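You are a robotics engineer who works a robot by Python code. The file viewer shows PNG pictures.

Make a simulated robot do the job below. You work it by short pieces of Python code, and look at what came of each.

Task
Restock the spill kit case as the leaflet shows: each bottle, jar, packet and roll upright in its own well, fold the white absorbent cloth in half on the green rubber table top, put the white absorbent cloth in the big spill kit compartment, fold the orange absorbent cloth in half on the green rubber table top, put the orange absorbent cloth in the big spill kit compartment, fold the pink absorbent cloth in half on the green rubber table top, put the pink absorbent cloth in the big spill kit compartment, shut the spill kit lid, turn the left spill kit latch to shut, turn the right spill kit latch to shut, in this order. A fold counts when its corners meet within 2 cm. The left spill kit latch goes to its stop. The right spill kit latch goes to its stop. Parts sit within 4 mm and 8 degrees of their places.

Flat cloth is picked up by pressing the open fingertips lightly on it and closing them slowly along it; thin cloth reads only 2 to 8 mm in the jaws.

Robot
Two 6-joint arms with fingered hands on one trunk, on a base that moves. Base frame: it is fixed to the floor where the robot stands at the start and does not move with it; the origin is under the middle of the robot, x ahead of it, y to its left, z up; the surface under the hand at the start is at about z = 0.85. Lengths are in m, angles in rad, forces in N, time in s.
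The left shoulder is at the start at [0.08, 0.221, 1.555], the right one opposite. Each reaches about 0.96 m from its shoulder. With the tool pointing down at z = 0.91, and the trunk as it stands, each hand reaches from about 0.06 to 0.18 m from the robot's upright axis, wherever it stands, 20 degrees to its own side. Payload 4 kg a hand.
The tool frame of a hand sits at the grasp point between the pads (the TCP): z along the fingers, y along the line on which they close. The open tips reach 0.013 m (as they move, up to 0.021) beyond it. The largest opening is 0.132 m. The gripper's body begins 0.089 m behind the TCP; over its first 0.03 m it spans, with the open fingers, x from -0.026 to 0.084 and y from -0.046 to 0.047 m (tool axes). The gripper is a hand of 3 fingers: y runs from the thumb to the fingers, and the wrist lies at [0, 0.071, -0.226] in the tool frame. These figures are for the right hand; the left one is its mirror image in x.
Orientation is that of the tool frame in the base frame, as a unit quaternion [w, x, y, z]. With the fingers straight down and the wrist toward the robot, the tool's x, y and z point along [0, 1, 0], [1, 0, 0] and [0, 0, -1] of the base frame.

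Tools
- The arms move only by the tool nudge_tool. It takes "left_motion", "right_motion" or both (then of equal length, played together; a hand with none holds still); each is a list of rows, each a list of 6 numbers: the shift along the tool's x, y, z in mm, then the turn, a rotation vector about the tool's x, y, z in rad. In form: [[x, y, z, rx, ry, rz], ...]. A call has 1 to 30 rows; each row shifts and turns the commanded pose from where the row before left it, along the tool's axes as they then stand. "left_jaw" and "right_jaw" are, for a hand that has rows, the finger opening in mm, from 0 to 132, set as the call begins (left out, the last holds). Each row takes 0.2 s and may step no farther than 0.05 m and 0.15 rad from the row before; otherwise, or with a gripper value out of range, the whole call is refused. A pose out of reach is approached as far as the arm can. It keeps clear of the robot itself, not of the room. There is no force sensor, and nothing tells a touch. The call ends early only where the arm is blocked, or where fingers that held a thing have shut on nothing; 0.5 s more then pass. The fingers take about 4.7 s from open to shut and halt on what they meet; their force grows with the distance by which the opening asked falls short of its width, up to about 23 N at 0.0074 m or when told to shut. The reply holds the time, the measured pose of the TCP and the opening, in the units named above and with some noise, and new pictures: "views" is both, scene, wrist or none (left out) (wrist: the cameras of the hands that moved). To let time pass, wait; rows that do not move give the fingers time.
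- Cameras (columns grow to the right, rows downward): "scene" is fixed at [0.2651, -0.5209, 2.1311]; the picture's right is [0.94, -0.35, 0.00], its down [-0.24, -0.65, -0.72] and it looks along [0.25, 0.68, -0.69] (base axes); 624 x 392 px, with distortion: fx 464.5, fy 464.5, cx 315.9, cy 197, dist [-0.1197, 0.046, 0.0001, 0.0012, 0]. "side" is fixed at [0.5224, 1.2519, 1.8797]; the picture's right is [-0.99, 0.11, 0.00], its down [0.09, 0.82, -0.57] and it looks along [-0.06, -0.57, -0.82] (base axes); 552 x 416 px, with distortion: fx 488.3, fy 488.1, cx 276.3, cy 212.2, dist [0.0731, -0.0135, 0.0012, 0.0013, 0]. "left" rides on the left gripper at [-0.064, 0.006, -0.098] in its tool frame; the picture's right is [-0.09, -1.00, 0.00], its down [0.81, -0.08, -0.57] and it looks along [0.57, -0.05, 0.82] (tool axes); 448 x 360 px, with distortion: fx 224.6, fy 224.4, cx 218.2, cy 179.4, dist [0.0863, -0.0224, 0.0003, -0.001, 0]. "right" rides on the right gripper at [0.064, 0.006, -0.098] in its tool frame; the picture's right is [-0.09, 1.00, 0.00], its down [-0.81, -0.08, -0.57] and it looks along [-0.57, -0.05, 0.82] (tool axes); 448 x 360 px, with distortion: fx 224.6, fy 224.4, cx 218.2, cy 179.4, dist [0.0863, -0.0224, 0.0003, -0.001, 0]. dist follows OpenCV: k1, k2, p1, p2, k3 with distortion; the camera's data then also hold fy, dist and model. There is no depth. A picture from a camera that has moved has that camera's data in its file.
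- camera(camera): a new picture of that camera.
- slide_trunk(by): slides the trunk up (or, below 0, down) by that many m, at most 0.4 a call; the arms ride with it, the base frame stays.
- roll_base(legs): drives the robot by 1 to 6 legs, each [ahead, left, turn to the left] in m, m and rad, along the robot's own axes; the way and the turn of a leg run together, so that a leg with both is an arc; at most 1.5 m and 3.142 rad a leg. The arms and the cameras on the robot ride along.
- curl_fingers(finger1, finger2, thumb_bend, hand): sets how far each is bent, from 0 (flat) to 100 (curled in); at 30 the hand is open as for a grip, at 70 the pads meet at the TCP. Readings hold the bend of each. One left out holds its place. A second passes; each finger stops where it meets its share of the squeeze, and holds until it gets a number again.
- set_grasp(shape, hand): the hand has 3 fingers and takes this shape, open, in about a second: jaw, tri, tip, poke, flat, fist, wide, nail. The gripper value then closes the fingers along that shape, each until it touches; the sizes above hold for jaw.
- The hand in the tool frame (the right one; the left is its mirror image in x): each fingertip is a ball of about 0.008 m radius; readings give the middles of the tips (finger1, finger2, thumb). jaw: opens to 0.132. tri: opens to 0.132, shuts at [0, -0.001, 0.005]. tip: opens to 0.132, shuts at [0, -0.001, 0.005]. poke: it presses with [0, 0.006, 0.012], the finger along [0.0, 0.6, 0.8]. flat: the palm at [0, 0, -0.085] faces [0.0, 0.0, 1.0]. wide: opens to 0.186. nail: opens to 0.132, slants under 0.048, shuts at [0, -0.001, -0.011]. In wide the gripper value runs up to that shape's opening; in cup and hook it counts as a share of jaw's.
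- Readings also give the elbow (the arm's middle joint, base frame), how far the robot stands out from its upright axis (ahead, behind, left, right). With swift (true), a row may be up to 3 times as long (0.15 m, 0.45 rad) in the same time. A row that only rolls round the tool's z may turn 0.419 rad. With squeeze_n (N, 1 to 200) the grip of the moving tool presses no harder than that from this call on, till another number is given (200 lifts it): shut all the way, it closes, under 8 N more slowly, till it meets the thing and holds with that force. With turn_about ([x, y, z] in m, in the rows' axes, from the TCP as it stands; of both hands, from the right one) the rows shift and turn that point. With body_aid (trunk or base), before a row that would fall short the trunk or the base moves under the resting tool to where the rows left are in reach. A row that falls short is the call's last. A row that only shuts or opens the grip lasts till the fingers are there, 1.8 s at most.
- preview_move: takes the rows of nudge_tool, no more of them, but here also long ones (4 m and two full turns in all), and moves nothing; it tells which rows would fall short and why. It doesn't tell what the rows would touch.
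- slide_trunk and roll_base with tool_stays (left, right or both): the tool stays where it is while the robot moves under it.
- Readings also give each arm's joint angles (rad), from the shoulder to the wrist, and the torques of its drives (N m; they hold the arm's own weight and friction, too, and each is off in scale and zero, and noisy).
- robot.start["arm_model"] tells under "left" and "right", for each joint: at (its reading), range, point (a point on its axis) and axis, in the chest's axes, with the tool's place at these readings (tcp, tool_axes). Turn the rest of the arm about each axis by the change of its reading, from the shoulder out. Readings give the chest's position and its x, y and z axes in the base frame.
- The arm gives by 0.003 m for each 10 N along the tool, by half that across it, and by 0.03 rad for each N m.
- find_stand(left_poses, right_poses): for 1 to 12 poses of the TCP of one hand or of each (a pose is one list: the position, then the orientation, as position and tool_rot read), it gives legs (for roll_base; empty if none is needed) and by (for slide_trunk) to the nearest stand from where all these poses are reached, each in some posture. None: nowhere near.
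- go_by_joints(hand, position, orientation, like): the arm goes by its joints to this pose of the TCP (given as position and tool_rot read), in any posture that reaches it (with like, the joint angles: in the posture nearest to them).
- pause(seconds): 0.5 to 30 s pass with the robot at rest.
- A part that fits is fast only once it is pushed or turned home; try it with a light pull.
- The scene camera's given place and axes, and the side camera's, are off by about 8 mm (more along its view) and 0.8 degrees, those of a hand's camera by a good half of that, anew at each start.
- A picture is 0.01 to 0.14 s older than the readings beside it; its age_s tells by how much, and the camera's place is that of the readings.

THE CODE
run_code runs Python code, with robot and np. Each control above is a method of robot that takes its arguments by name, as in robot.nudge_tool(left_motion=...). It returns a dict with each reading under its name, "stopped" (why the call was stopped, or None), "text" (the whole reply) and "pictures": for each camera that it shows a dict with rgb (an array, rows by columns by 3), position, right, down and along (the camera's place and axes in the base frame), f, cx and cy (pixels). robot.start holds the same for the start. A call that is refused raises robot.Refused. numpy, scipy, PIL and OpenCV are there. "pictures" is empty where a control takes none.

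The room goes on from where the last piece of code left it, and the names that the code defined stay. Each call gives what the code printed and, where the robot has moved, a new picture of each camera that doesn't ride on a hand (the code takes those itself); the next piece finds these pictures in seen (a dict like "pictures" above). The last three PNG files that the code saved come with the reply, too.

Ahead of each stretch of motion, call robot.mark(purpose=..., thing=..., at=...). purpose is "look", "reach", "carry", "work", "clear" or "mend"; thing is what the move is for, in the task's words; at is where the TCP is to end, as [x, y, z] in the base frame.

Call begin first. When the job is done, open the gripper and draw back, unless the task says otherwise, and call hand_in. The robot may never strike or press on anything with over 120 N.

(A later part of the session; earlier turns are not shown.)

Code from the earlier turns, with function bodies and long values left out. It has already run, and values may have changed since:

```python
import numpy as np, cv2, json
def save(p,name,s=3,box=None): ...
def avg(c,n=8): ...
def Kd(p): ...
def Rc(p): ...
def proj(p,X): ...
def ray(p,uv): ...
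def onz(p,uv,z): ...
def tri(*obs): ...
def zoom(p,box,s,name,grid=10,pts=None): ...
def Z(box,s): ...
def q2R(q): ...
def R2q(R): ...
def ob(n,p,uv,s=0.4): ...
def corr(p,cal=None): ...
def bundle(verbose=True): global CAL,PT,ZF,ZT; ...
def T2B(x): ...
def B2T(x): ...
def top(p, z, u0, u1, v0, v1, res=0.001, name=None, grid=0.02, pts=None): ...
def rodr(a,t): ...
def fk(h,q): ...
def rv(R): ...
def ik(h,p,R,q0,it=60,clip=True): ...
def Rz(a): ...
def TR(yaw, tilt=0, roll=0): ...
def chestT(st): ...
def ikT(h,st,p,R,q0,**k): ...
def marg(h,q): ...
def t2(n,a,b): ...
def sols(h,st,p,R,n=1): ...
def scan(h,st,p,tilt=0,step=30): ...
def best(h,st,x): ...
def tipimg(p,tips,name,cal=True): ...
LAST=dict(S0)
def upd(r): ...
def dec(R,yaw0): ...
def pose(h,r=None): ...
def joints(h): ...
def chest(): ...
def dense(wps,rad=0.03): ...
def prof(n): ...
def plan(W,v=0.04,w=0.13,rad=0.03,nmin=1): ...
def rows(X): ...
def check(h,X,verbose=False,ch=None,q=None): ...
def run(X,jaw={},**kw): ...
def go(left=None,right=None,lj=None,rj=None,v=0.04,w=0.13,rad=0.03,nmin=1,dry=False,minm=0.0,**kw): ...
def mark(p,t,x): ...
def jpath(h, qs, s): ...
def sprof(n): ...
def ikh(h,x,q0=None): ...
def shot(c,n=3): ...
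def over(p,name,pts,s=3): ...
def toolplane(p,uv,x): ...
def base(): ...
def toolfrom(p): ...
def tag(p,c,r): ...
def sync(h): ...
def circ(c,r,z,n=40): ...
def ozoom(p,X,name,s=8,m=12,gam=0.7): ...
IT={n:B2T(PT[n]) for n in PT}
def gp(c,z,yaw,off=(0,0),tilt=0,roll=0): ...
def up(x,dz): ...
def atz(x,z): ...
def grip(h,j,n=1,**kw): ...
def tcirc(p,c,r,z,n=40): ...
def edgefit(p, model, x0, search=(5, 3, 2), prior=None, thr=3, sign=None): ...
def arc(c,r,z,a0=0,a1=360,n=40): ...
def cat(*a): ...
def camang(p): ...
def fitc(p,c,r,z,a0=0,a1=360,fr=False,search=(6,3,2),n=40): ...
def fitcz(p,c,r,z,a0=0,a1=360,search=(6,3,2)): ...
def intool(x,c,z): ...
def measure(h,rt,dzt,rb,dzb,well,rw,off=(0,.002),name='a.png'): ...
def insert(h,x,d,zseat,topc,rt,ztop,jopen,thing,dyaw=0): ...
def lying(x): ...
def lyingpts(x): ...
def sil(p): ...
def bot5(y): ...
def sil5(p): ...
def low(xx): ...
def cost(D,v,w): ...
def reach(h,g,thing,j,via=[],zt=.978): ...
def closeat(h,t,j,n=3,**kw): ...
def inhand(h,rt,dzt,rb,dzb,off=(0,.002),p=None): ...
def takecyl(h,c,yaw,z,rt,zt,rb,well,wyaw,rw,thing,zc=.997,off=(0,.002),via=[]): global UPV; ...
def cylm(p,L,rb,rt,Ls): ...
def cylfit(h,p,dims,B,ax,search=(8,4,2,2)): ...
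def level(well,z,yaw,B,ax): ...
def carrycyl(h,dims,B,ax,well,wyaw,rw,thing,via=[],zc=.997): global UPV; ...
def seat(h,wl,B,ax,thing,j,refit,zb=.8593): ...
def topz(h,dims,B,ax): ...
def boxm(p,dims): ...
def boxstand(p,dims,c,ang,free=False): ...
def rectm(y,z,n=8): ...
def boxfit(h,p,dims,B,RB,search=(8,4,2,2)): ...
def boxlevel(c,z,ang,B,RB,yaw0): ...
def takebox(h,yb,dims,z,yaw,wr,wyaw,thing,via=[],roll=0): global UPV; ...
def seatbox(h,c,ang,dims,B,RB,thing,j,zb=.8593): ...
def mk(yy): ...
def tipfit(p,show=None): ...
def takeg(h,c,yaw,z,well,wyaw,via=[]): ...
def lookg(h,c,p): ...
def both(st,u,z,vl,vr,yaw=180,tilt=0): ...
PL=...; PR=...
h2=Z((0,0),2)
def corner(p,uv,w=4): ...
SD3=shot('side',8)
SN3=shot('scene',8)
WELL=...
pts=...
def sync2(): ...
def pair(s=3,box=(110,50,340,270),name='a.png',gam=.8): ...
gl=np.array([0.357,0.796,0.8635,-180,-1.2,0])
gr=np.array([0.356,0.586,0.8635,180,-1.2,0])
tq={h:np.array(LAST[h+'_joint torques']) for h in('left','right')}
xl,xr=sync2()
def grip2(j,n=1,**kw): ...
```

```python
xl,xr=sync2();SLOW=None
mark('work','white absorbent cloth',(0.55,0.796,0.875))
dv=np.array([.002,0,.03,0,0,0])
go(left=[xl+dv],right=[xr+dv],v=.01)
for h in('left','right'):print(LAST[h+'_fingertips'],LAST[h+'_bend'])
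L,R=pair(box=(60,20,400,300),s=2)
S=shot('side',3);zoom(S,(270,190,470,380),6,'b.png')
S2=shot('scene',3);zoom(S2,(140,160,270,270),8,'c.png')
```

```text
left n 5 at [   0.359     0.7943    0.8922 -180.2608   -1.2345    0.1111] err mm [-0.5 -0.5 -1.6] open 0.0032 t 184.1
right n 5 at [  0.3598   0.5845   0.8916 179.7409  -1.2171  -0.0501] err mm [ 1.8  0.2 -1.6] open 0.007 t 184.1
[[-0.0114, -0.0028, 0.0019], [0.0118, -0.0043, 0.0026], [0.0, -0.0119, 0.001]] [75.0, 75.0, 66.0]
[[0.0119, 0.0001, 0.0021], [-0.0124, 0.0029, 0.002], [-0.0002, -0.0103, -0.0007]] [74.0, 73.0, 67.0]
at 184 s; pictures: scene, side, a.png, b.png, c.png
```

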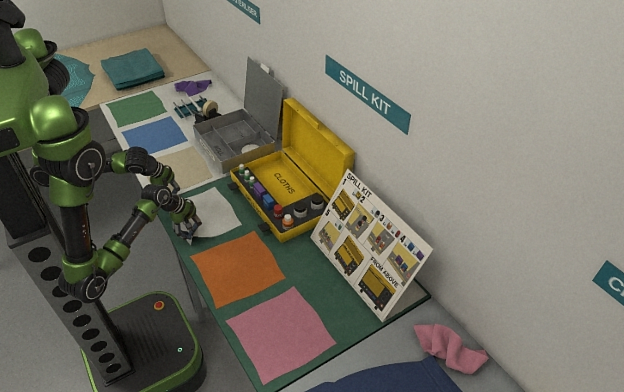

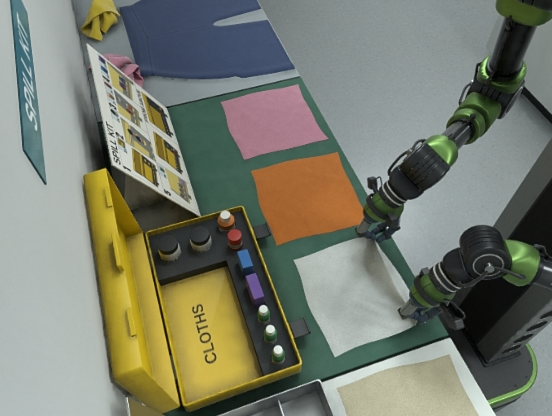

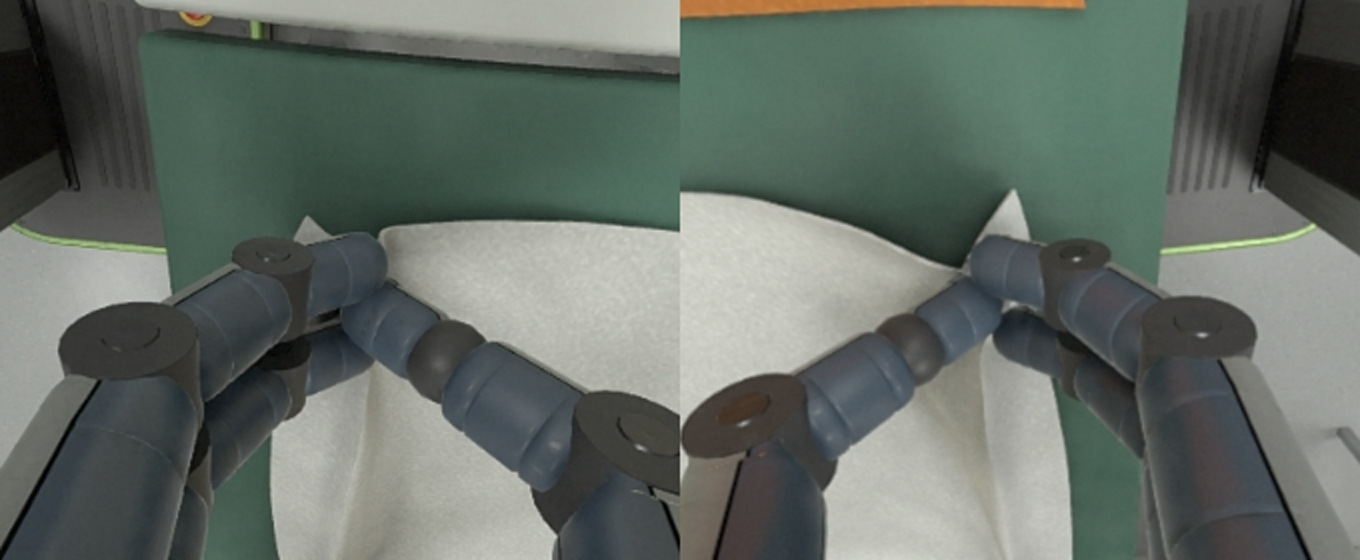

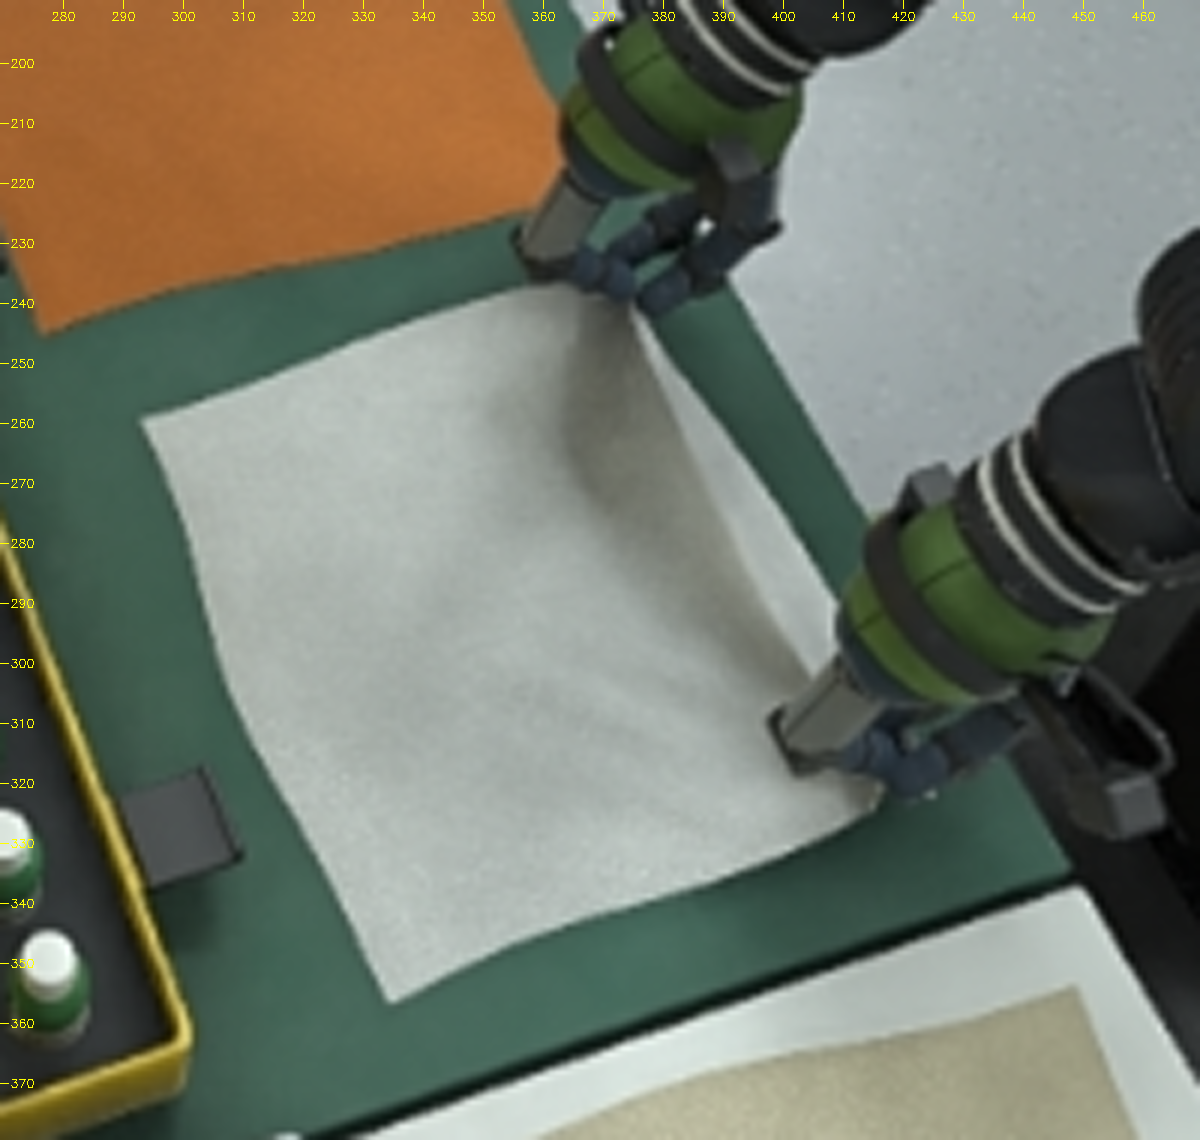

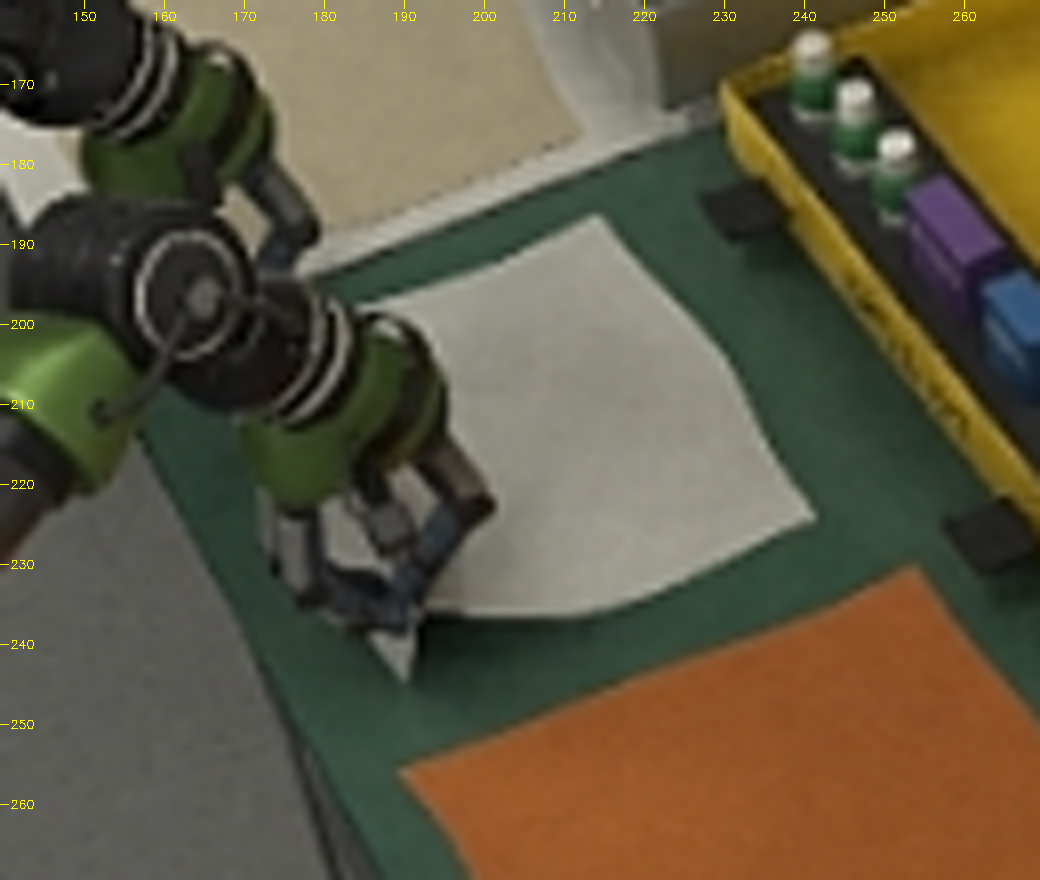

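```python
zz=Z((270,190),6);FC=B2T(onz(corr(S),[zz(391,1003),zz(142,419)],ZT));print(FC)
xl,xr=sync2()
def hp(x,u,z,v=None,tilt=None):
    y=np.array(x,float);y[0]=u;y[2]=z
    if v is not None:y[1]=v
    if tilt is not None:y[4]=tilt
    return y
path=[(0.392,0.922),(0.432,0.942),(0.478,0.922),(0.508,0.893)]
go(left=[hp(xl,*a) for a in path],right=[hp(xr,*a) for a in path],v=.016,rad=.03)
L,R=pair(box=(60,20,400,300),s=2)
S=shot('side',3);zoom(S,(250,190,450,380),6,'b.png')
S2=shot('scene',3);zoom(S2,(150,160,280,270),8,'c.png')
```

```text
[[0.5567 0.813  0.8517]
 [0.5588 0.5636 0.8517]]
left n 13 at [   0.5083    0.7946    0.8932 -180.2608   -1.2345    0.1111] err mm [ 0.3 -0.3  0.2] open 0.0026 t 187.4
right n 13 at [  0.5097   0.5845   0.8932 179.7401  -1.3063   0.0218] err mm [ 1.7 -0.6  0.2] open 0.007 t 187.4
at 188 s; pictures: scene, side, a.png, b.png, c.png
```

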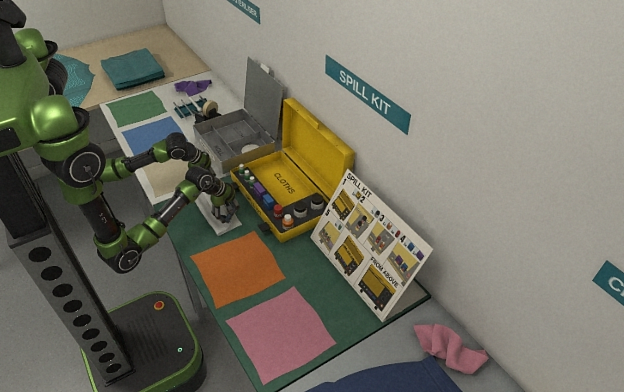

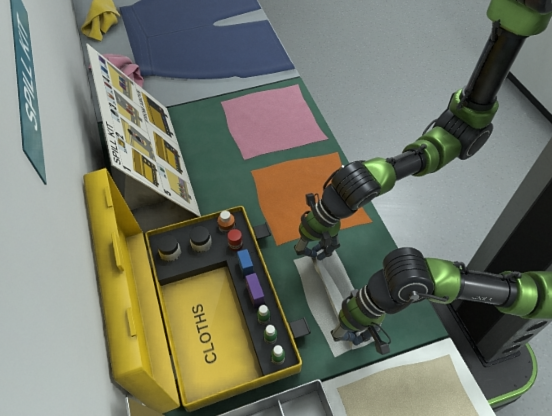

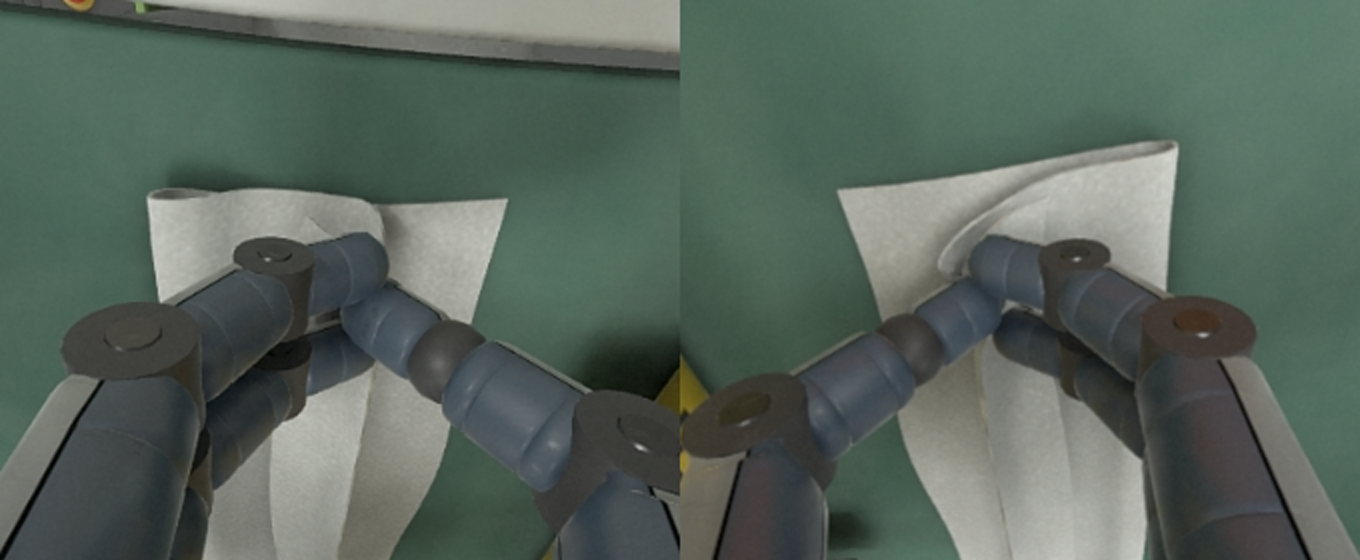

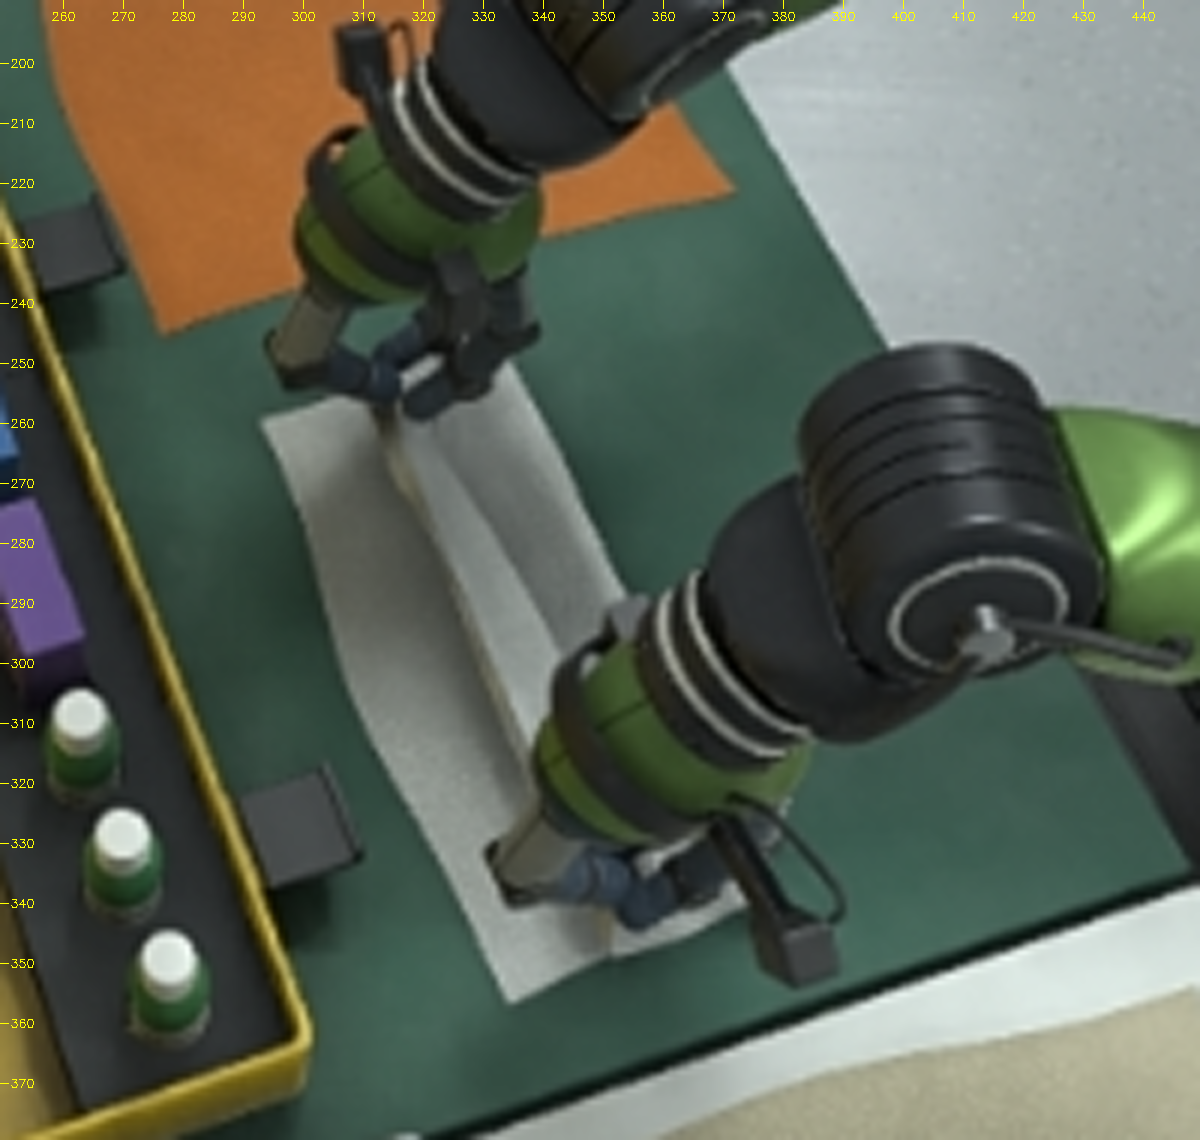

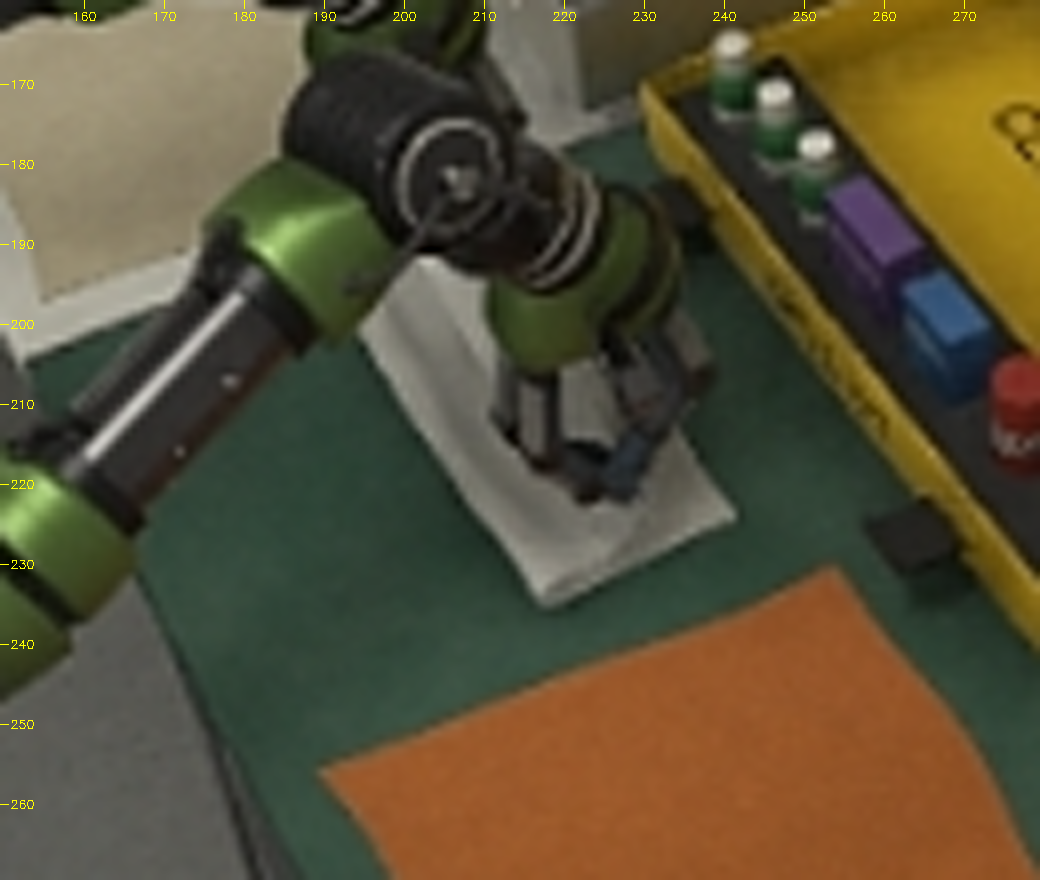

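```python
def pz(side,x,y,box=(60,20),s=2,w=340):
    return (box[0]+x/s-.5,box[1]+y/s-.5) if side=='L' else (box[0]-10+(x-w*s)/s-.5,box[1]+y/s-.5)
print('crease',B2T(onz(corr(L),pz('L',148,195),ZT+.004)),B2T(onz(corr(R),pz('R',1178,145),ZT+.004)),'far',B2T(onz(corr(L),pz('L',508,198),ZT)),B2T(onz(corr(R),pz('R',838,189),ZT)))
xl,xr=sync2()
go(left=[hp(xl,.513,.882)],right=[hp(xr,.513,.882)],v=.012)
xl,xr=sync2();mark('clear','white absorbent cloth',hp(xl,.47,.92))
X=plan({'left':[hp(xl,.513,.905),hp(xl,.47,.92)],'right':[hp(xr,.513,.905),hp(xr,.47,.92)]},v=.02,rad=.015)
X={h:np.vstack([np.repeat(X[h][:1],3,0),X[h]]) for h in X}
run(X,{'left':30,'right':30})
L,R=pair(box=(60,20,400,300),s=2)
S=shot('side',3);zoom(S,(250,190,450,380),6,'b.png')
S2=shot('scene',3);zoom(S2,(150,160,280,270),8,'c.png')
```

```text
crease [0.4533 0.8051 0.8557] [0.4535 0.5588 0.8557] far [0.5584 0.813  0.8517] [0.5578 0.5627 0.8517]
left n 2 at [   0.5131    0.7949    0.882  -180.2608   -1.2345    0.1111] err mm [ 0.1 -0.1  0. ] open 0.0026 t 188.5
right n 2 at [  0.5139   0.5848   0.8819 179.7401  -1.3063   0.0218] err mm [ 0.9 -0.1 -0.1] open 0.007 t 188.5
left n 8 at [   0.4681    0.7943    0.9206 -180.2608   -1.2345    0.1111] err mm [-1.9 -1.1  0.6] open 0.0294 t 191.9
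right n 8 at [  0.4703   0.5846   0.9202 179.7409  -1.2171  -0.0501] err mm [ 0.3 -0.7  0.2] open 0.0298 t 191.9
at 192 s; pictures: scene, side, a.png, b.png, c.png
```

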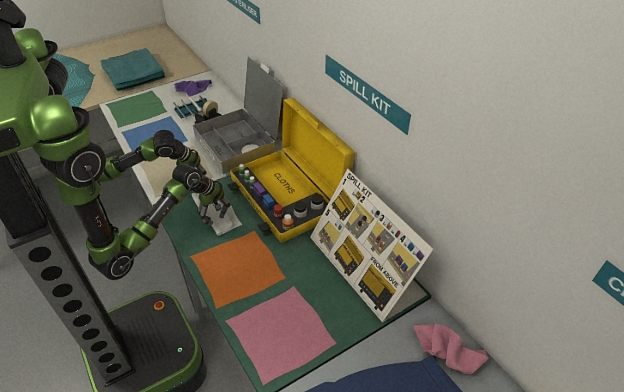

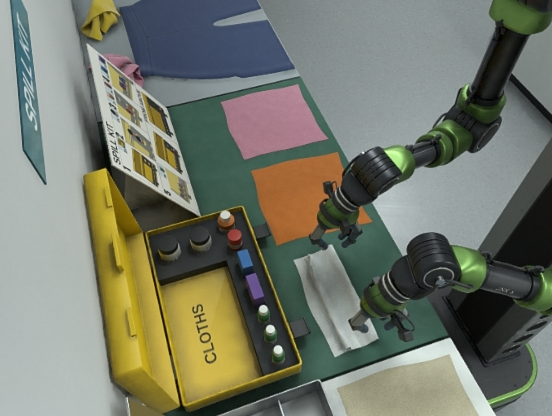

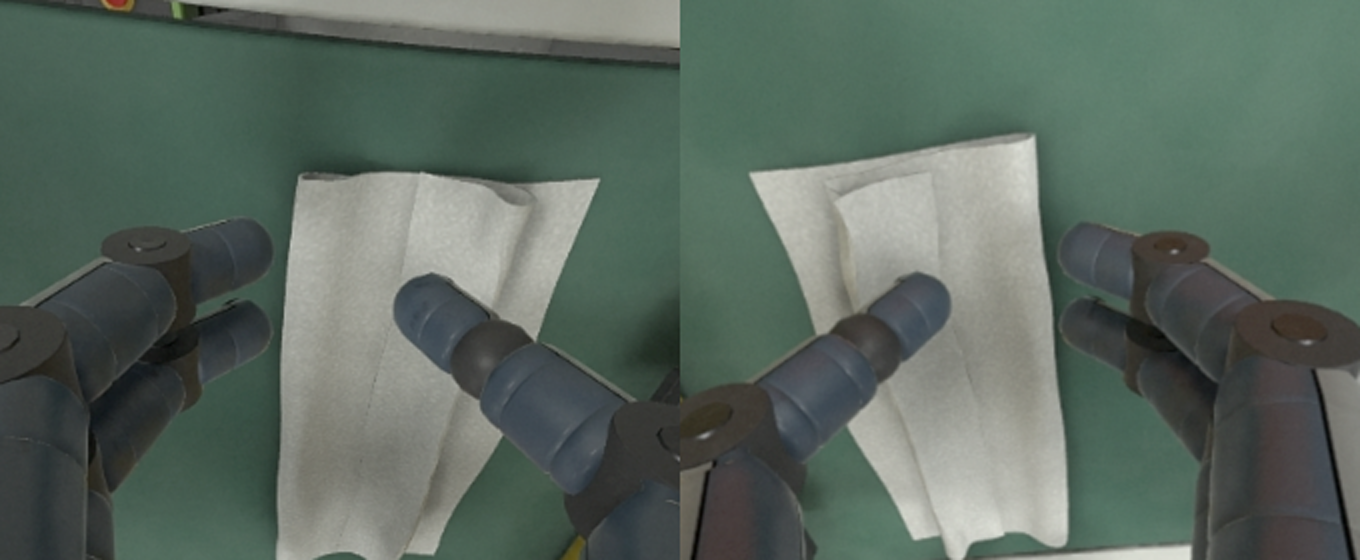

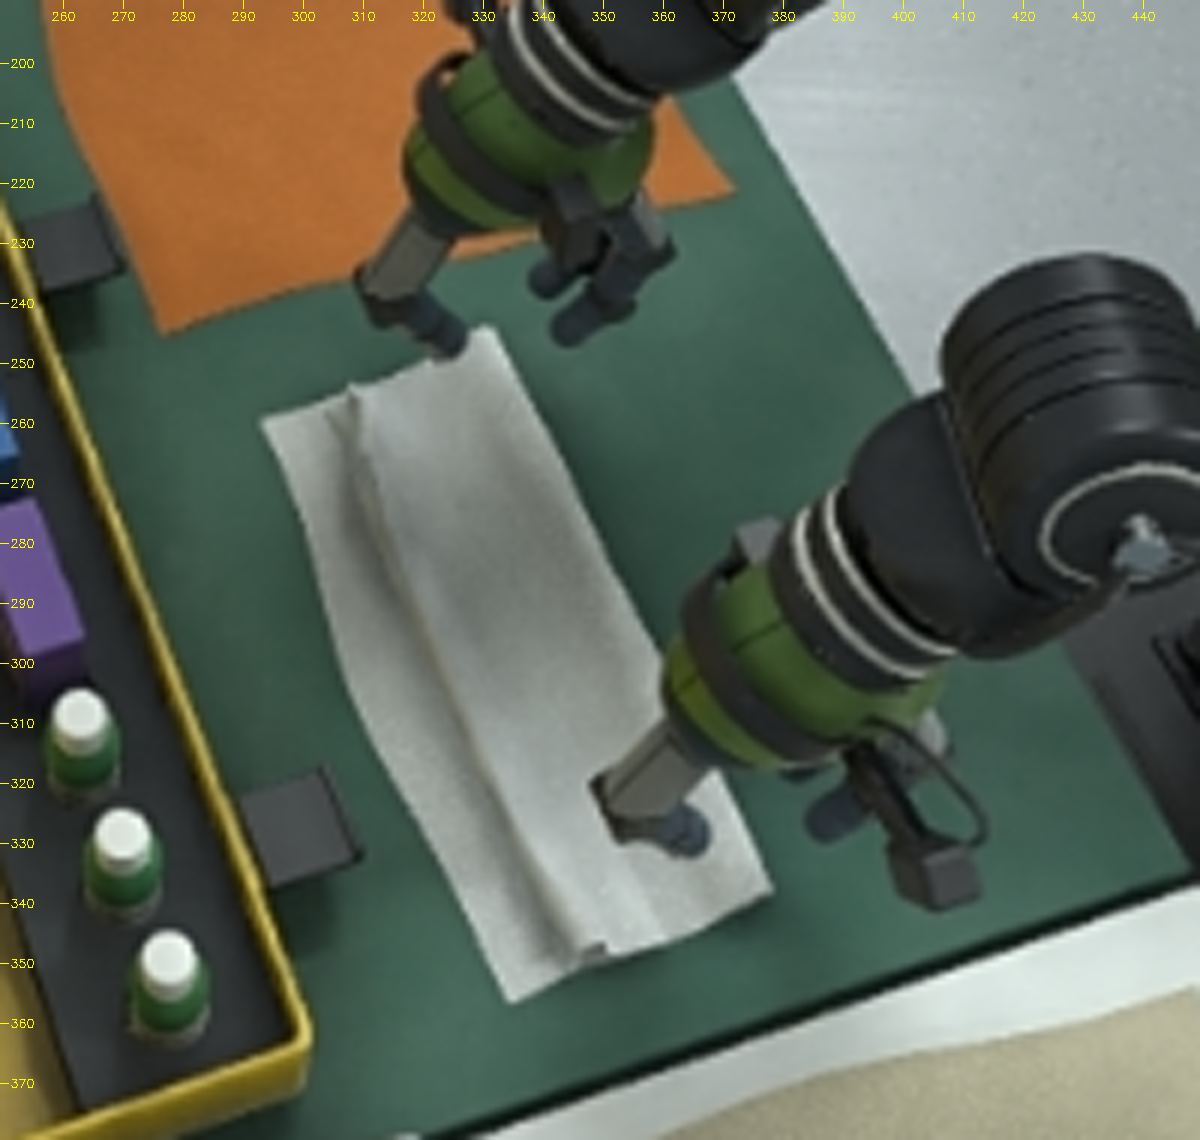

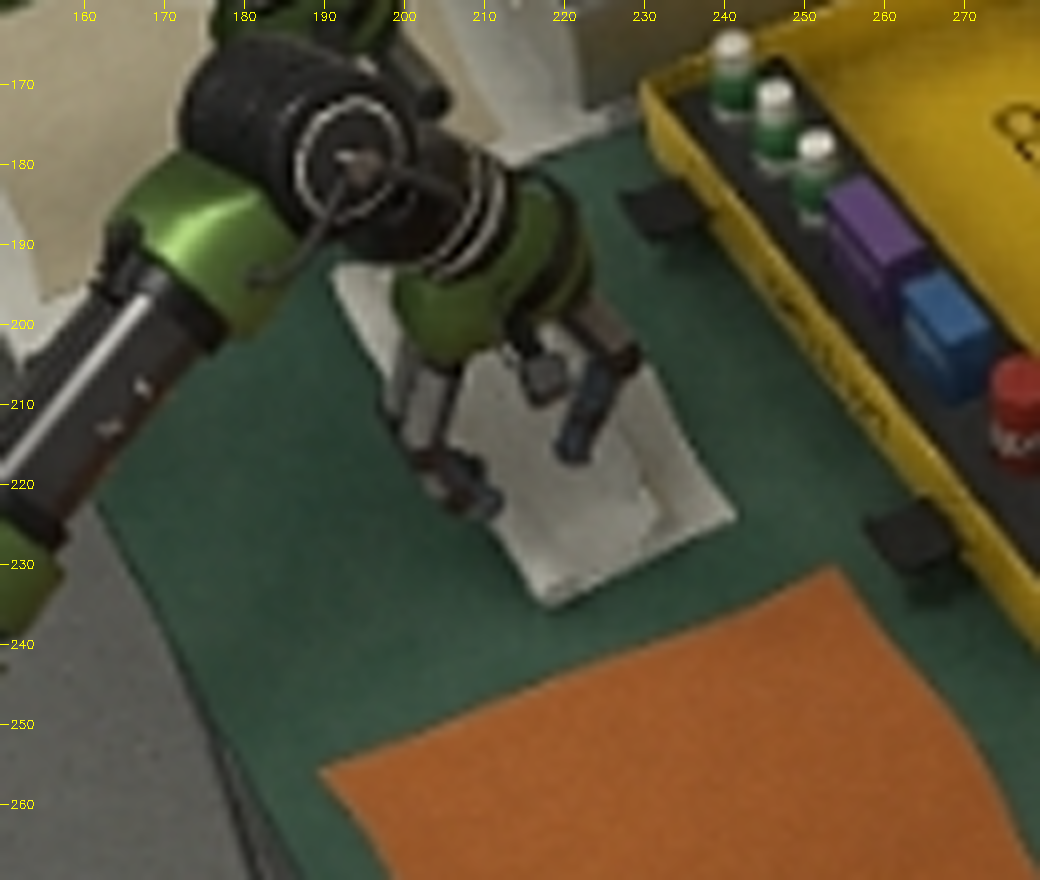

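```python
for sd_,P_,pts in(('L',L,[(298,177),(283,330),(421,174),(410,240),(533,198),(600,179)]),('R',R,[(1035,135),(1046,270),(932,172),(937,250),(832,200),(749,172)])):
    print(sd_,[B2T(onz(corr(P_),pz(sd_,*a),ZT+z)).round(4).tolist() for a,z in zip(pts,(.004,.004,.004,.004,.008,0))])
top(S,ZT+.003,0.40,0.62,0.53,0.85,0.0003,'a.png',0.02);
```

```text
L [[0.4551, 0.806, 0.8557], [0.4527, 0.7399, 0.8557], [0.4968, 0.8109, 0.8557], [0.4982, 0.7867, 0.8557], [0.5348, 0.8072, 0.8597], [0.5582, 0.8127, 0.8517]]
R [[0.4545, 0.5582, 0.8557], [0.4537, 0.6116, 0.8557], [0.4924, 0.5671, 0.8557], [0.497, 0.5977, 0.8557], [0.5293, 0.5726, 0.8597], [0.558, 0.5628, 0.8517]]
at 192 s; pictures: a.png
```

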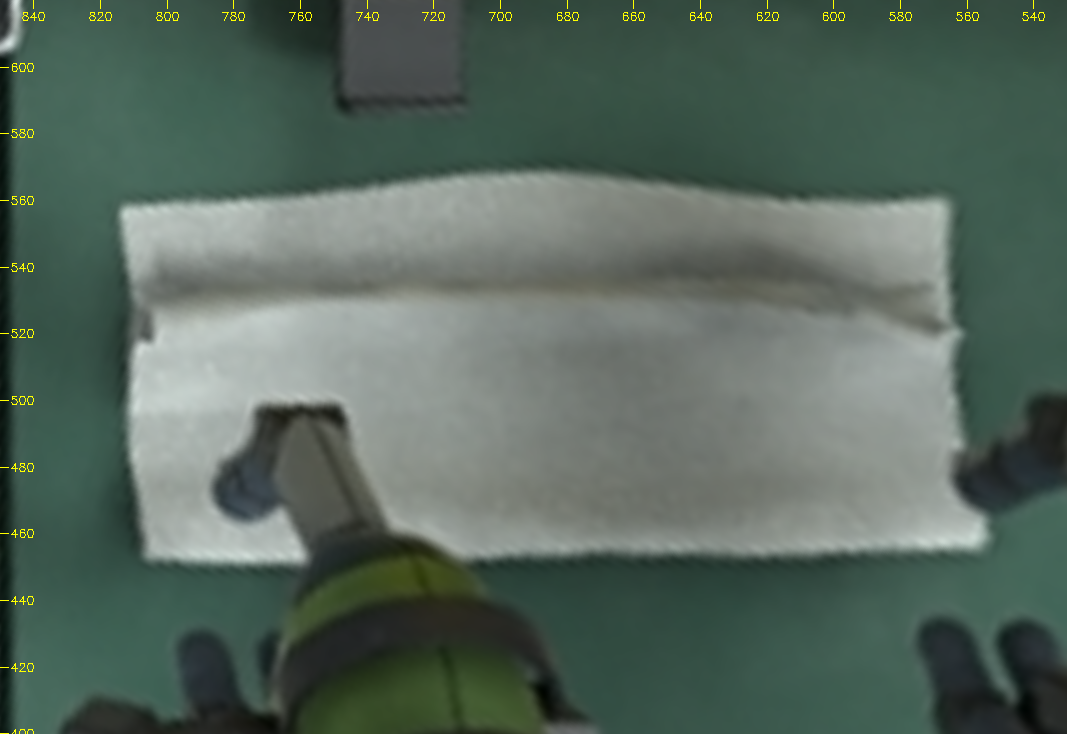

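```python
gl=np.array([0.4525,0.787,0.8637,-180,0,0]);gr=np.array([0.452,0.580,0.8637,180,0,0])
SLOW=[0.90,0.868,0.005]
sync2();tq={h:np.array(LAST[h+'_joint torques']) for h in('left','right')}
mark('mend','white absorbent cloth',gl)
go(left=[atz(gl,.895),gl],right=[atz(gr,.895),gr],lj=56,rj=56,v=.015,rad=.01)
print(sync2())
for h in tq: print(h,np.array(LAST[h+'_joint torques'])-tq[h],LAST[h+'_fingertips'])
L,R=pair()
```

```text
left n 8 at [   0.453     0.786     0.8654 -179.7763    0.2324    0.1076] err mm [ 0.5 -1.   1.7] open 0.055 t 193.9
right n 8 at [  0.4533   0.5796   0.8648 180.0632   0.1969   0.4294] err mm [ 1.3 -0.4  1.1] open 0.0554 t 193.9
(array([   0.4531,    0.7865,    0.8653, -179.7516,    0.2555,    0.0159]), array([  0.4519,   0.5801,   0.8649, 180.2054,   0.2228,   0.1922]))
left [ 0.41 -4.78 -0.49 -1.92 -0.25 -0.28  0.08] [[-0.0117, 0.0355, 0.006], [0.0122, 0.0357, 0.0047], [-0.0004, -0.037, 0.0042]]
right [ 0.85 -1.81 -0.18 -0.79  0.16 -0.1  -0.09] [[0.0118, 0.0362, 0.004], [-0.0124, 0.0353, 0.0046], [0.0004, -0.0368, 0.0035]]
at 194 s; pictures: scene, side, a.png
```

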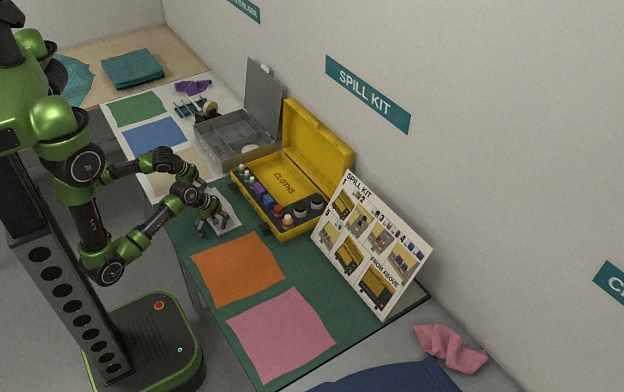

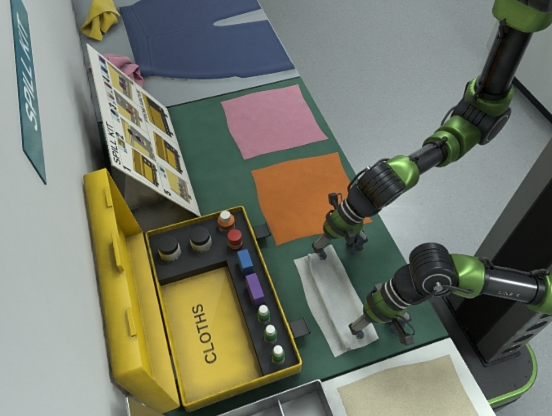

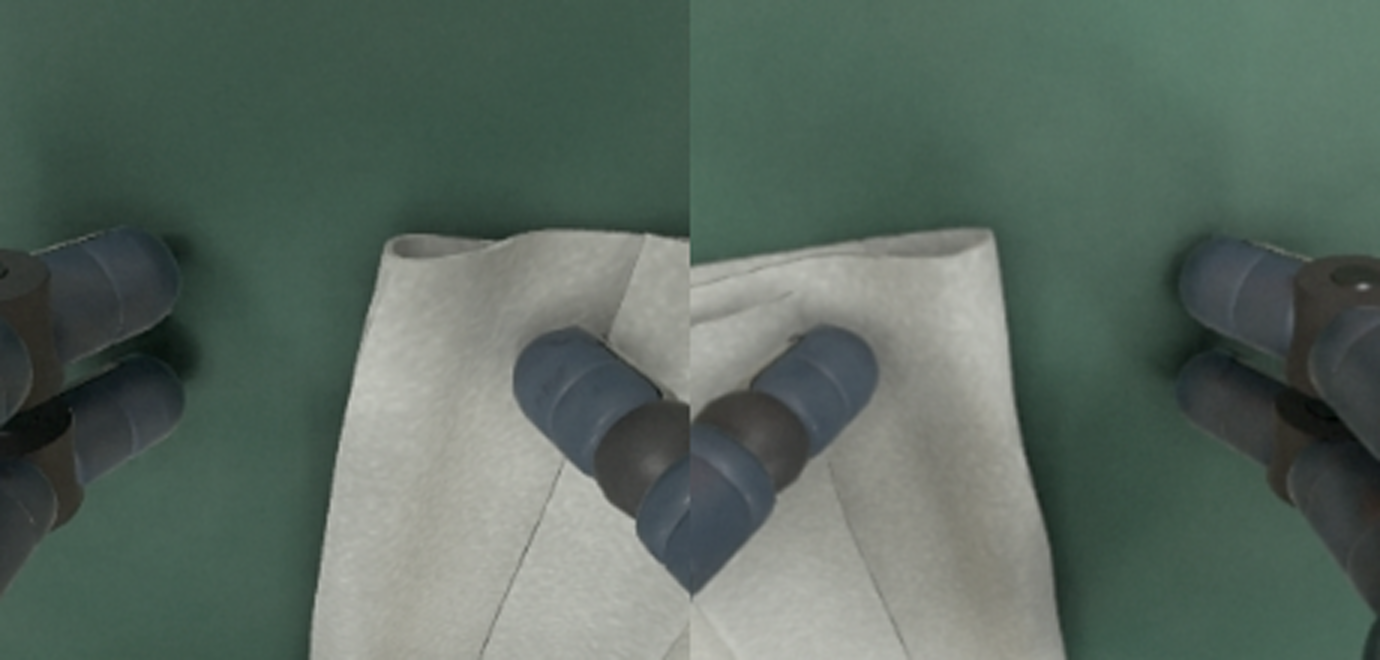

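```python
xl,xr=sync2()
r=upd(robot.nudge_tool(left_motion=[[0,0,.3,0,0,0]]+[[0]*6]*2,right_motion=[[0,0,1.0,0,0,0]]+[[0]*6]*2,left_jaw=0,right_jaw=0))
for h in('left','right'):print(h,'open',r[h+'_opening'],r[h+'_fingertips'],r[h+'_bend'])
print(r['stopped'],r['clock'],sync2())
L,R=pair(box=(60,20,400,300),s=2)
S=shot('side',3);top(S,ZT+.003,0.38,0.62,0.53,0.85,0.0003,'b.png',0.02);
```

```text
left open 0.0307 [[-0.0116, 0.0208, 0.005], [0.012, 0.0211, 0.0053], [-0.0006, -0.0279, 0.0049]] [62.0, 62.0, 59.0]
right open 0.0365 [[0.0125, 0.0215, 0.005], [-0.0123, 0.0309, 0.0052], [0.0002, -0.0293, 0.0051]] [62.0, 57.0, 59.0]
None 195.1 (array([   0.4537,    0.7869,    0.866 , -179.7242,    0.5012,    0.0151]), array([  0.4516,   0.5804,   0.8652, 180.2852,  -0.0224,   0.0156]))
at 197 s; pictures: scene, side, a.png, b.png
```

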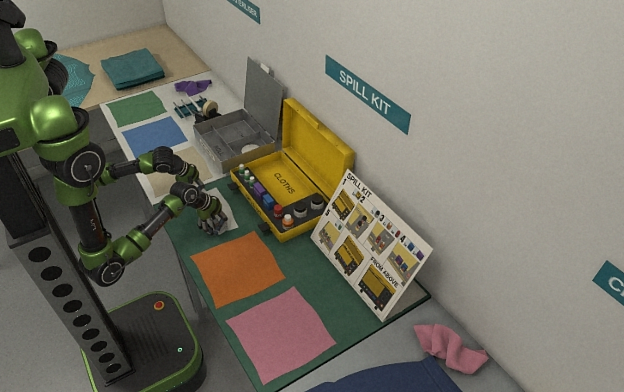

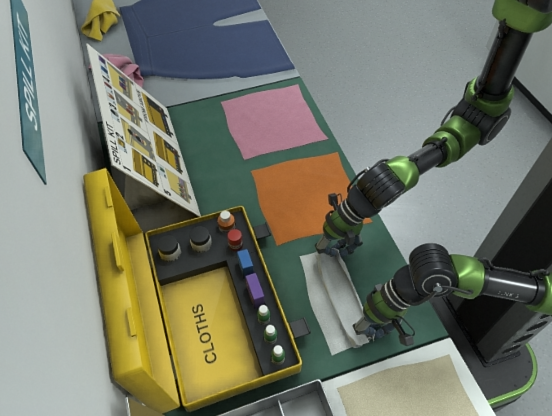

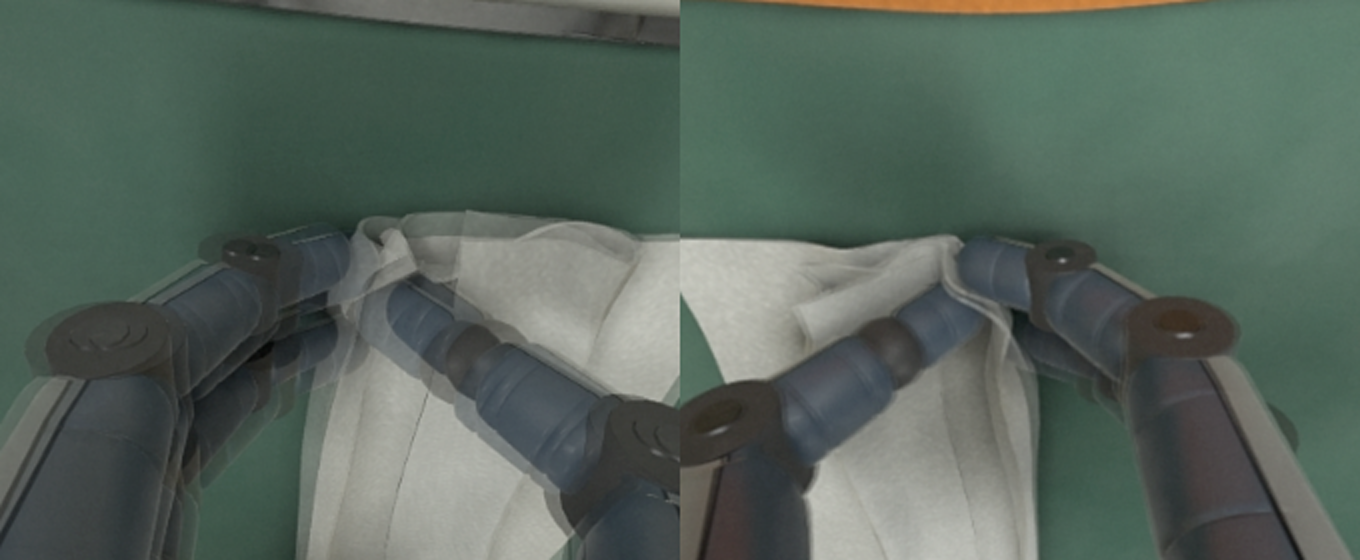

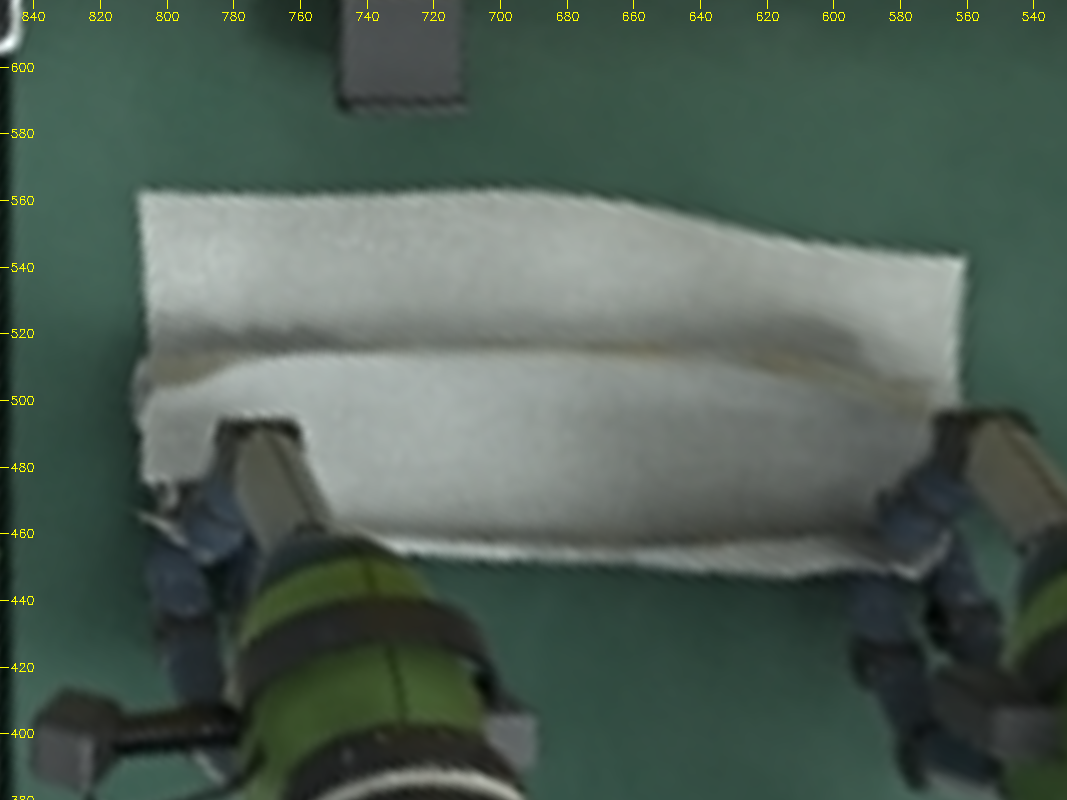

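```python
r=upd(robot.pause(seconds=0.5))
for h in('left','right'):print(h,'open',r[h+'_opening'],r[h+'_fingertips'],r[h+'_bend'])
print(sync2())
L,R=pair(box=(110,70,340,270),s=3)
S=shot('side',3);top(S,ZT+.003,0.38,0.62,0.53,0.85,0.0003,'b.png',0.02);
```

```text
left open 0.0061 [[-0.0122, -0.0012, 0.0031], [0.0127, -0.0035, 0.0019], [-0.0003, -0.014, 0.0011]] [74.0, 75.0, 64.0]
right open 0.0106 [[0.0116, -0.0021, 0.0041], [-0.0123, 0.0045, 0.0], [0.0005, -0.0132, 0.0015]] [74.0, 73.0, 65.0]
(array([   0.4527,    0.7871,    0.8635, -179.7551,    0.022 ,    0.0035]), array([  0.4525,   0.58  ,   0.8631, 180.2442,   0.1592,   0.2432]))
at 198 s; pictures: scene, side, a.png, b.png
```

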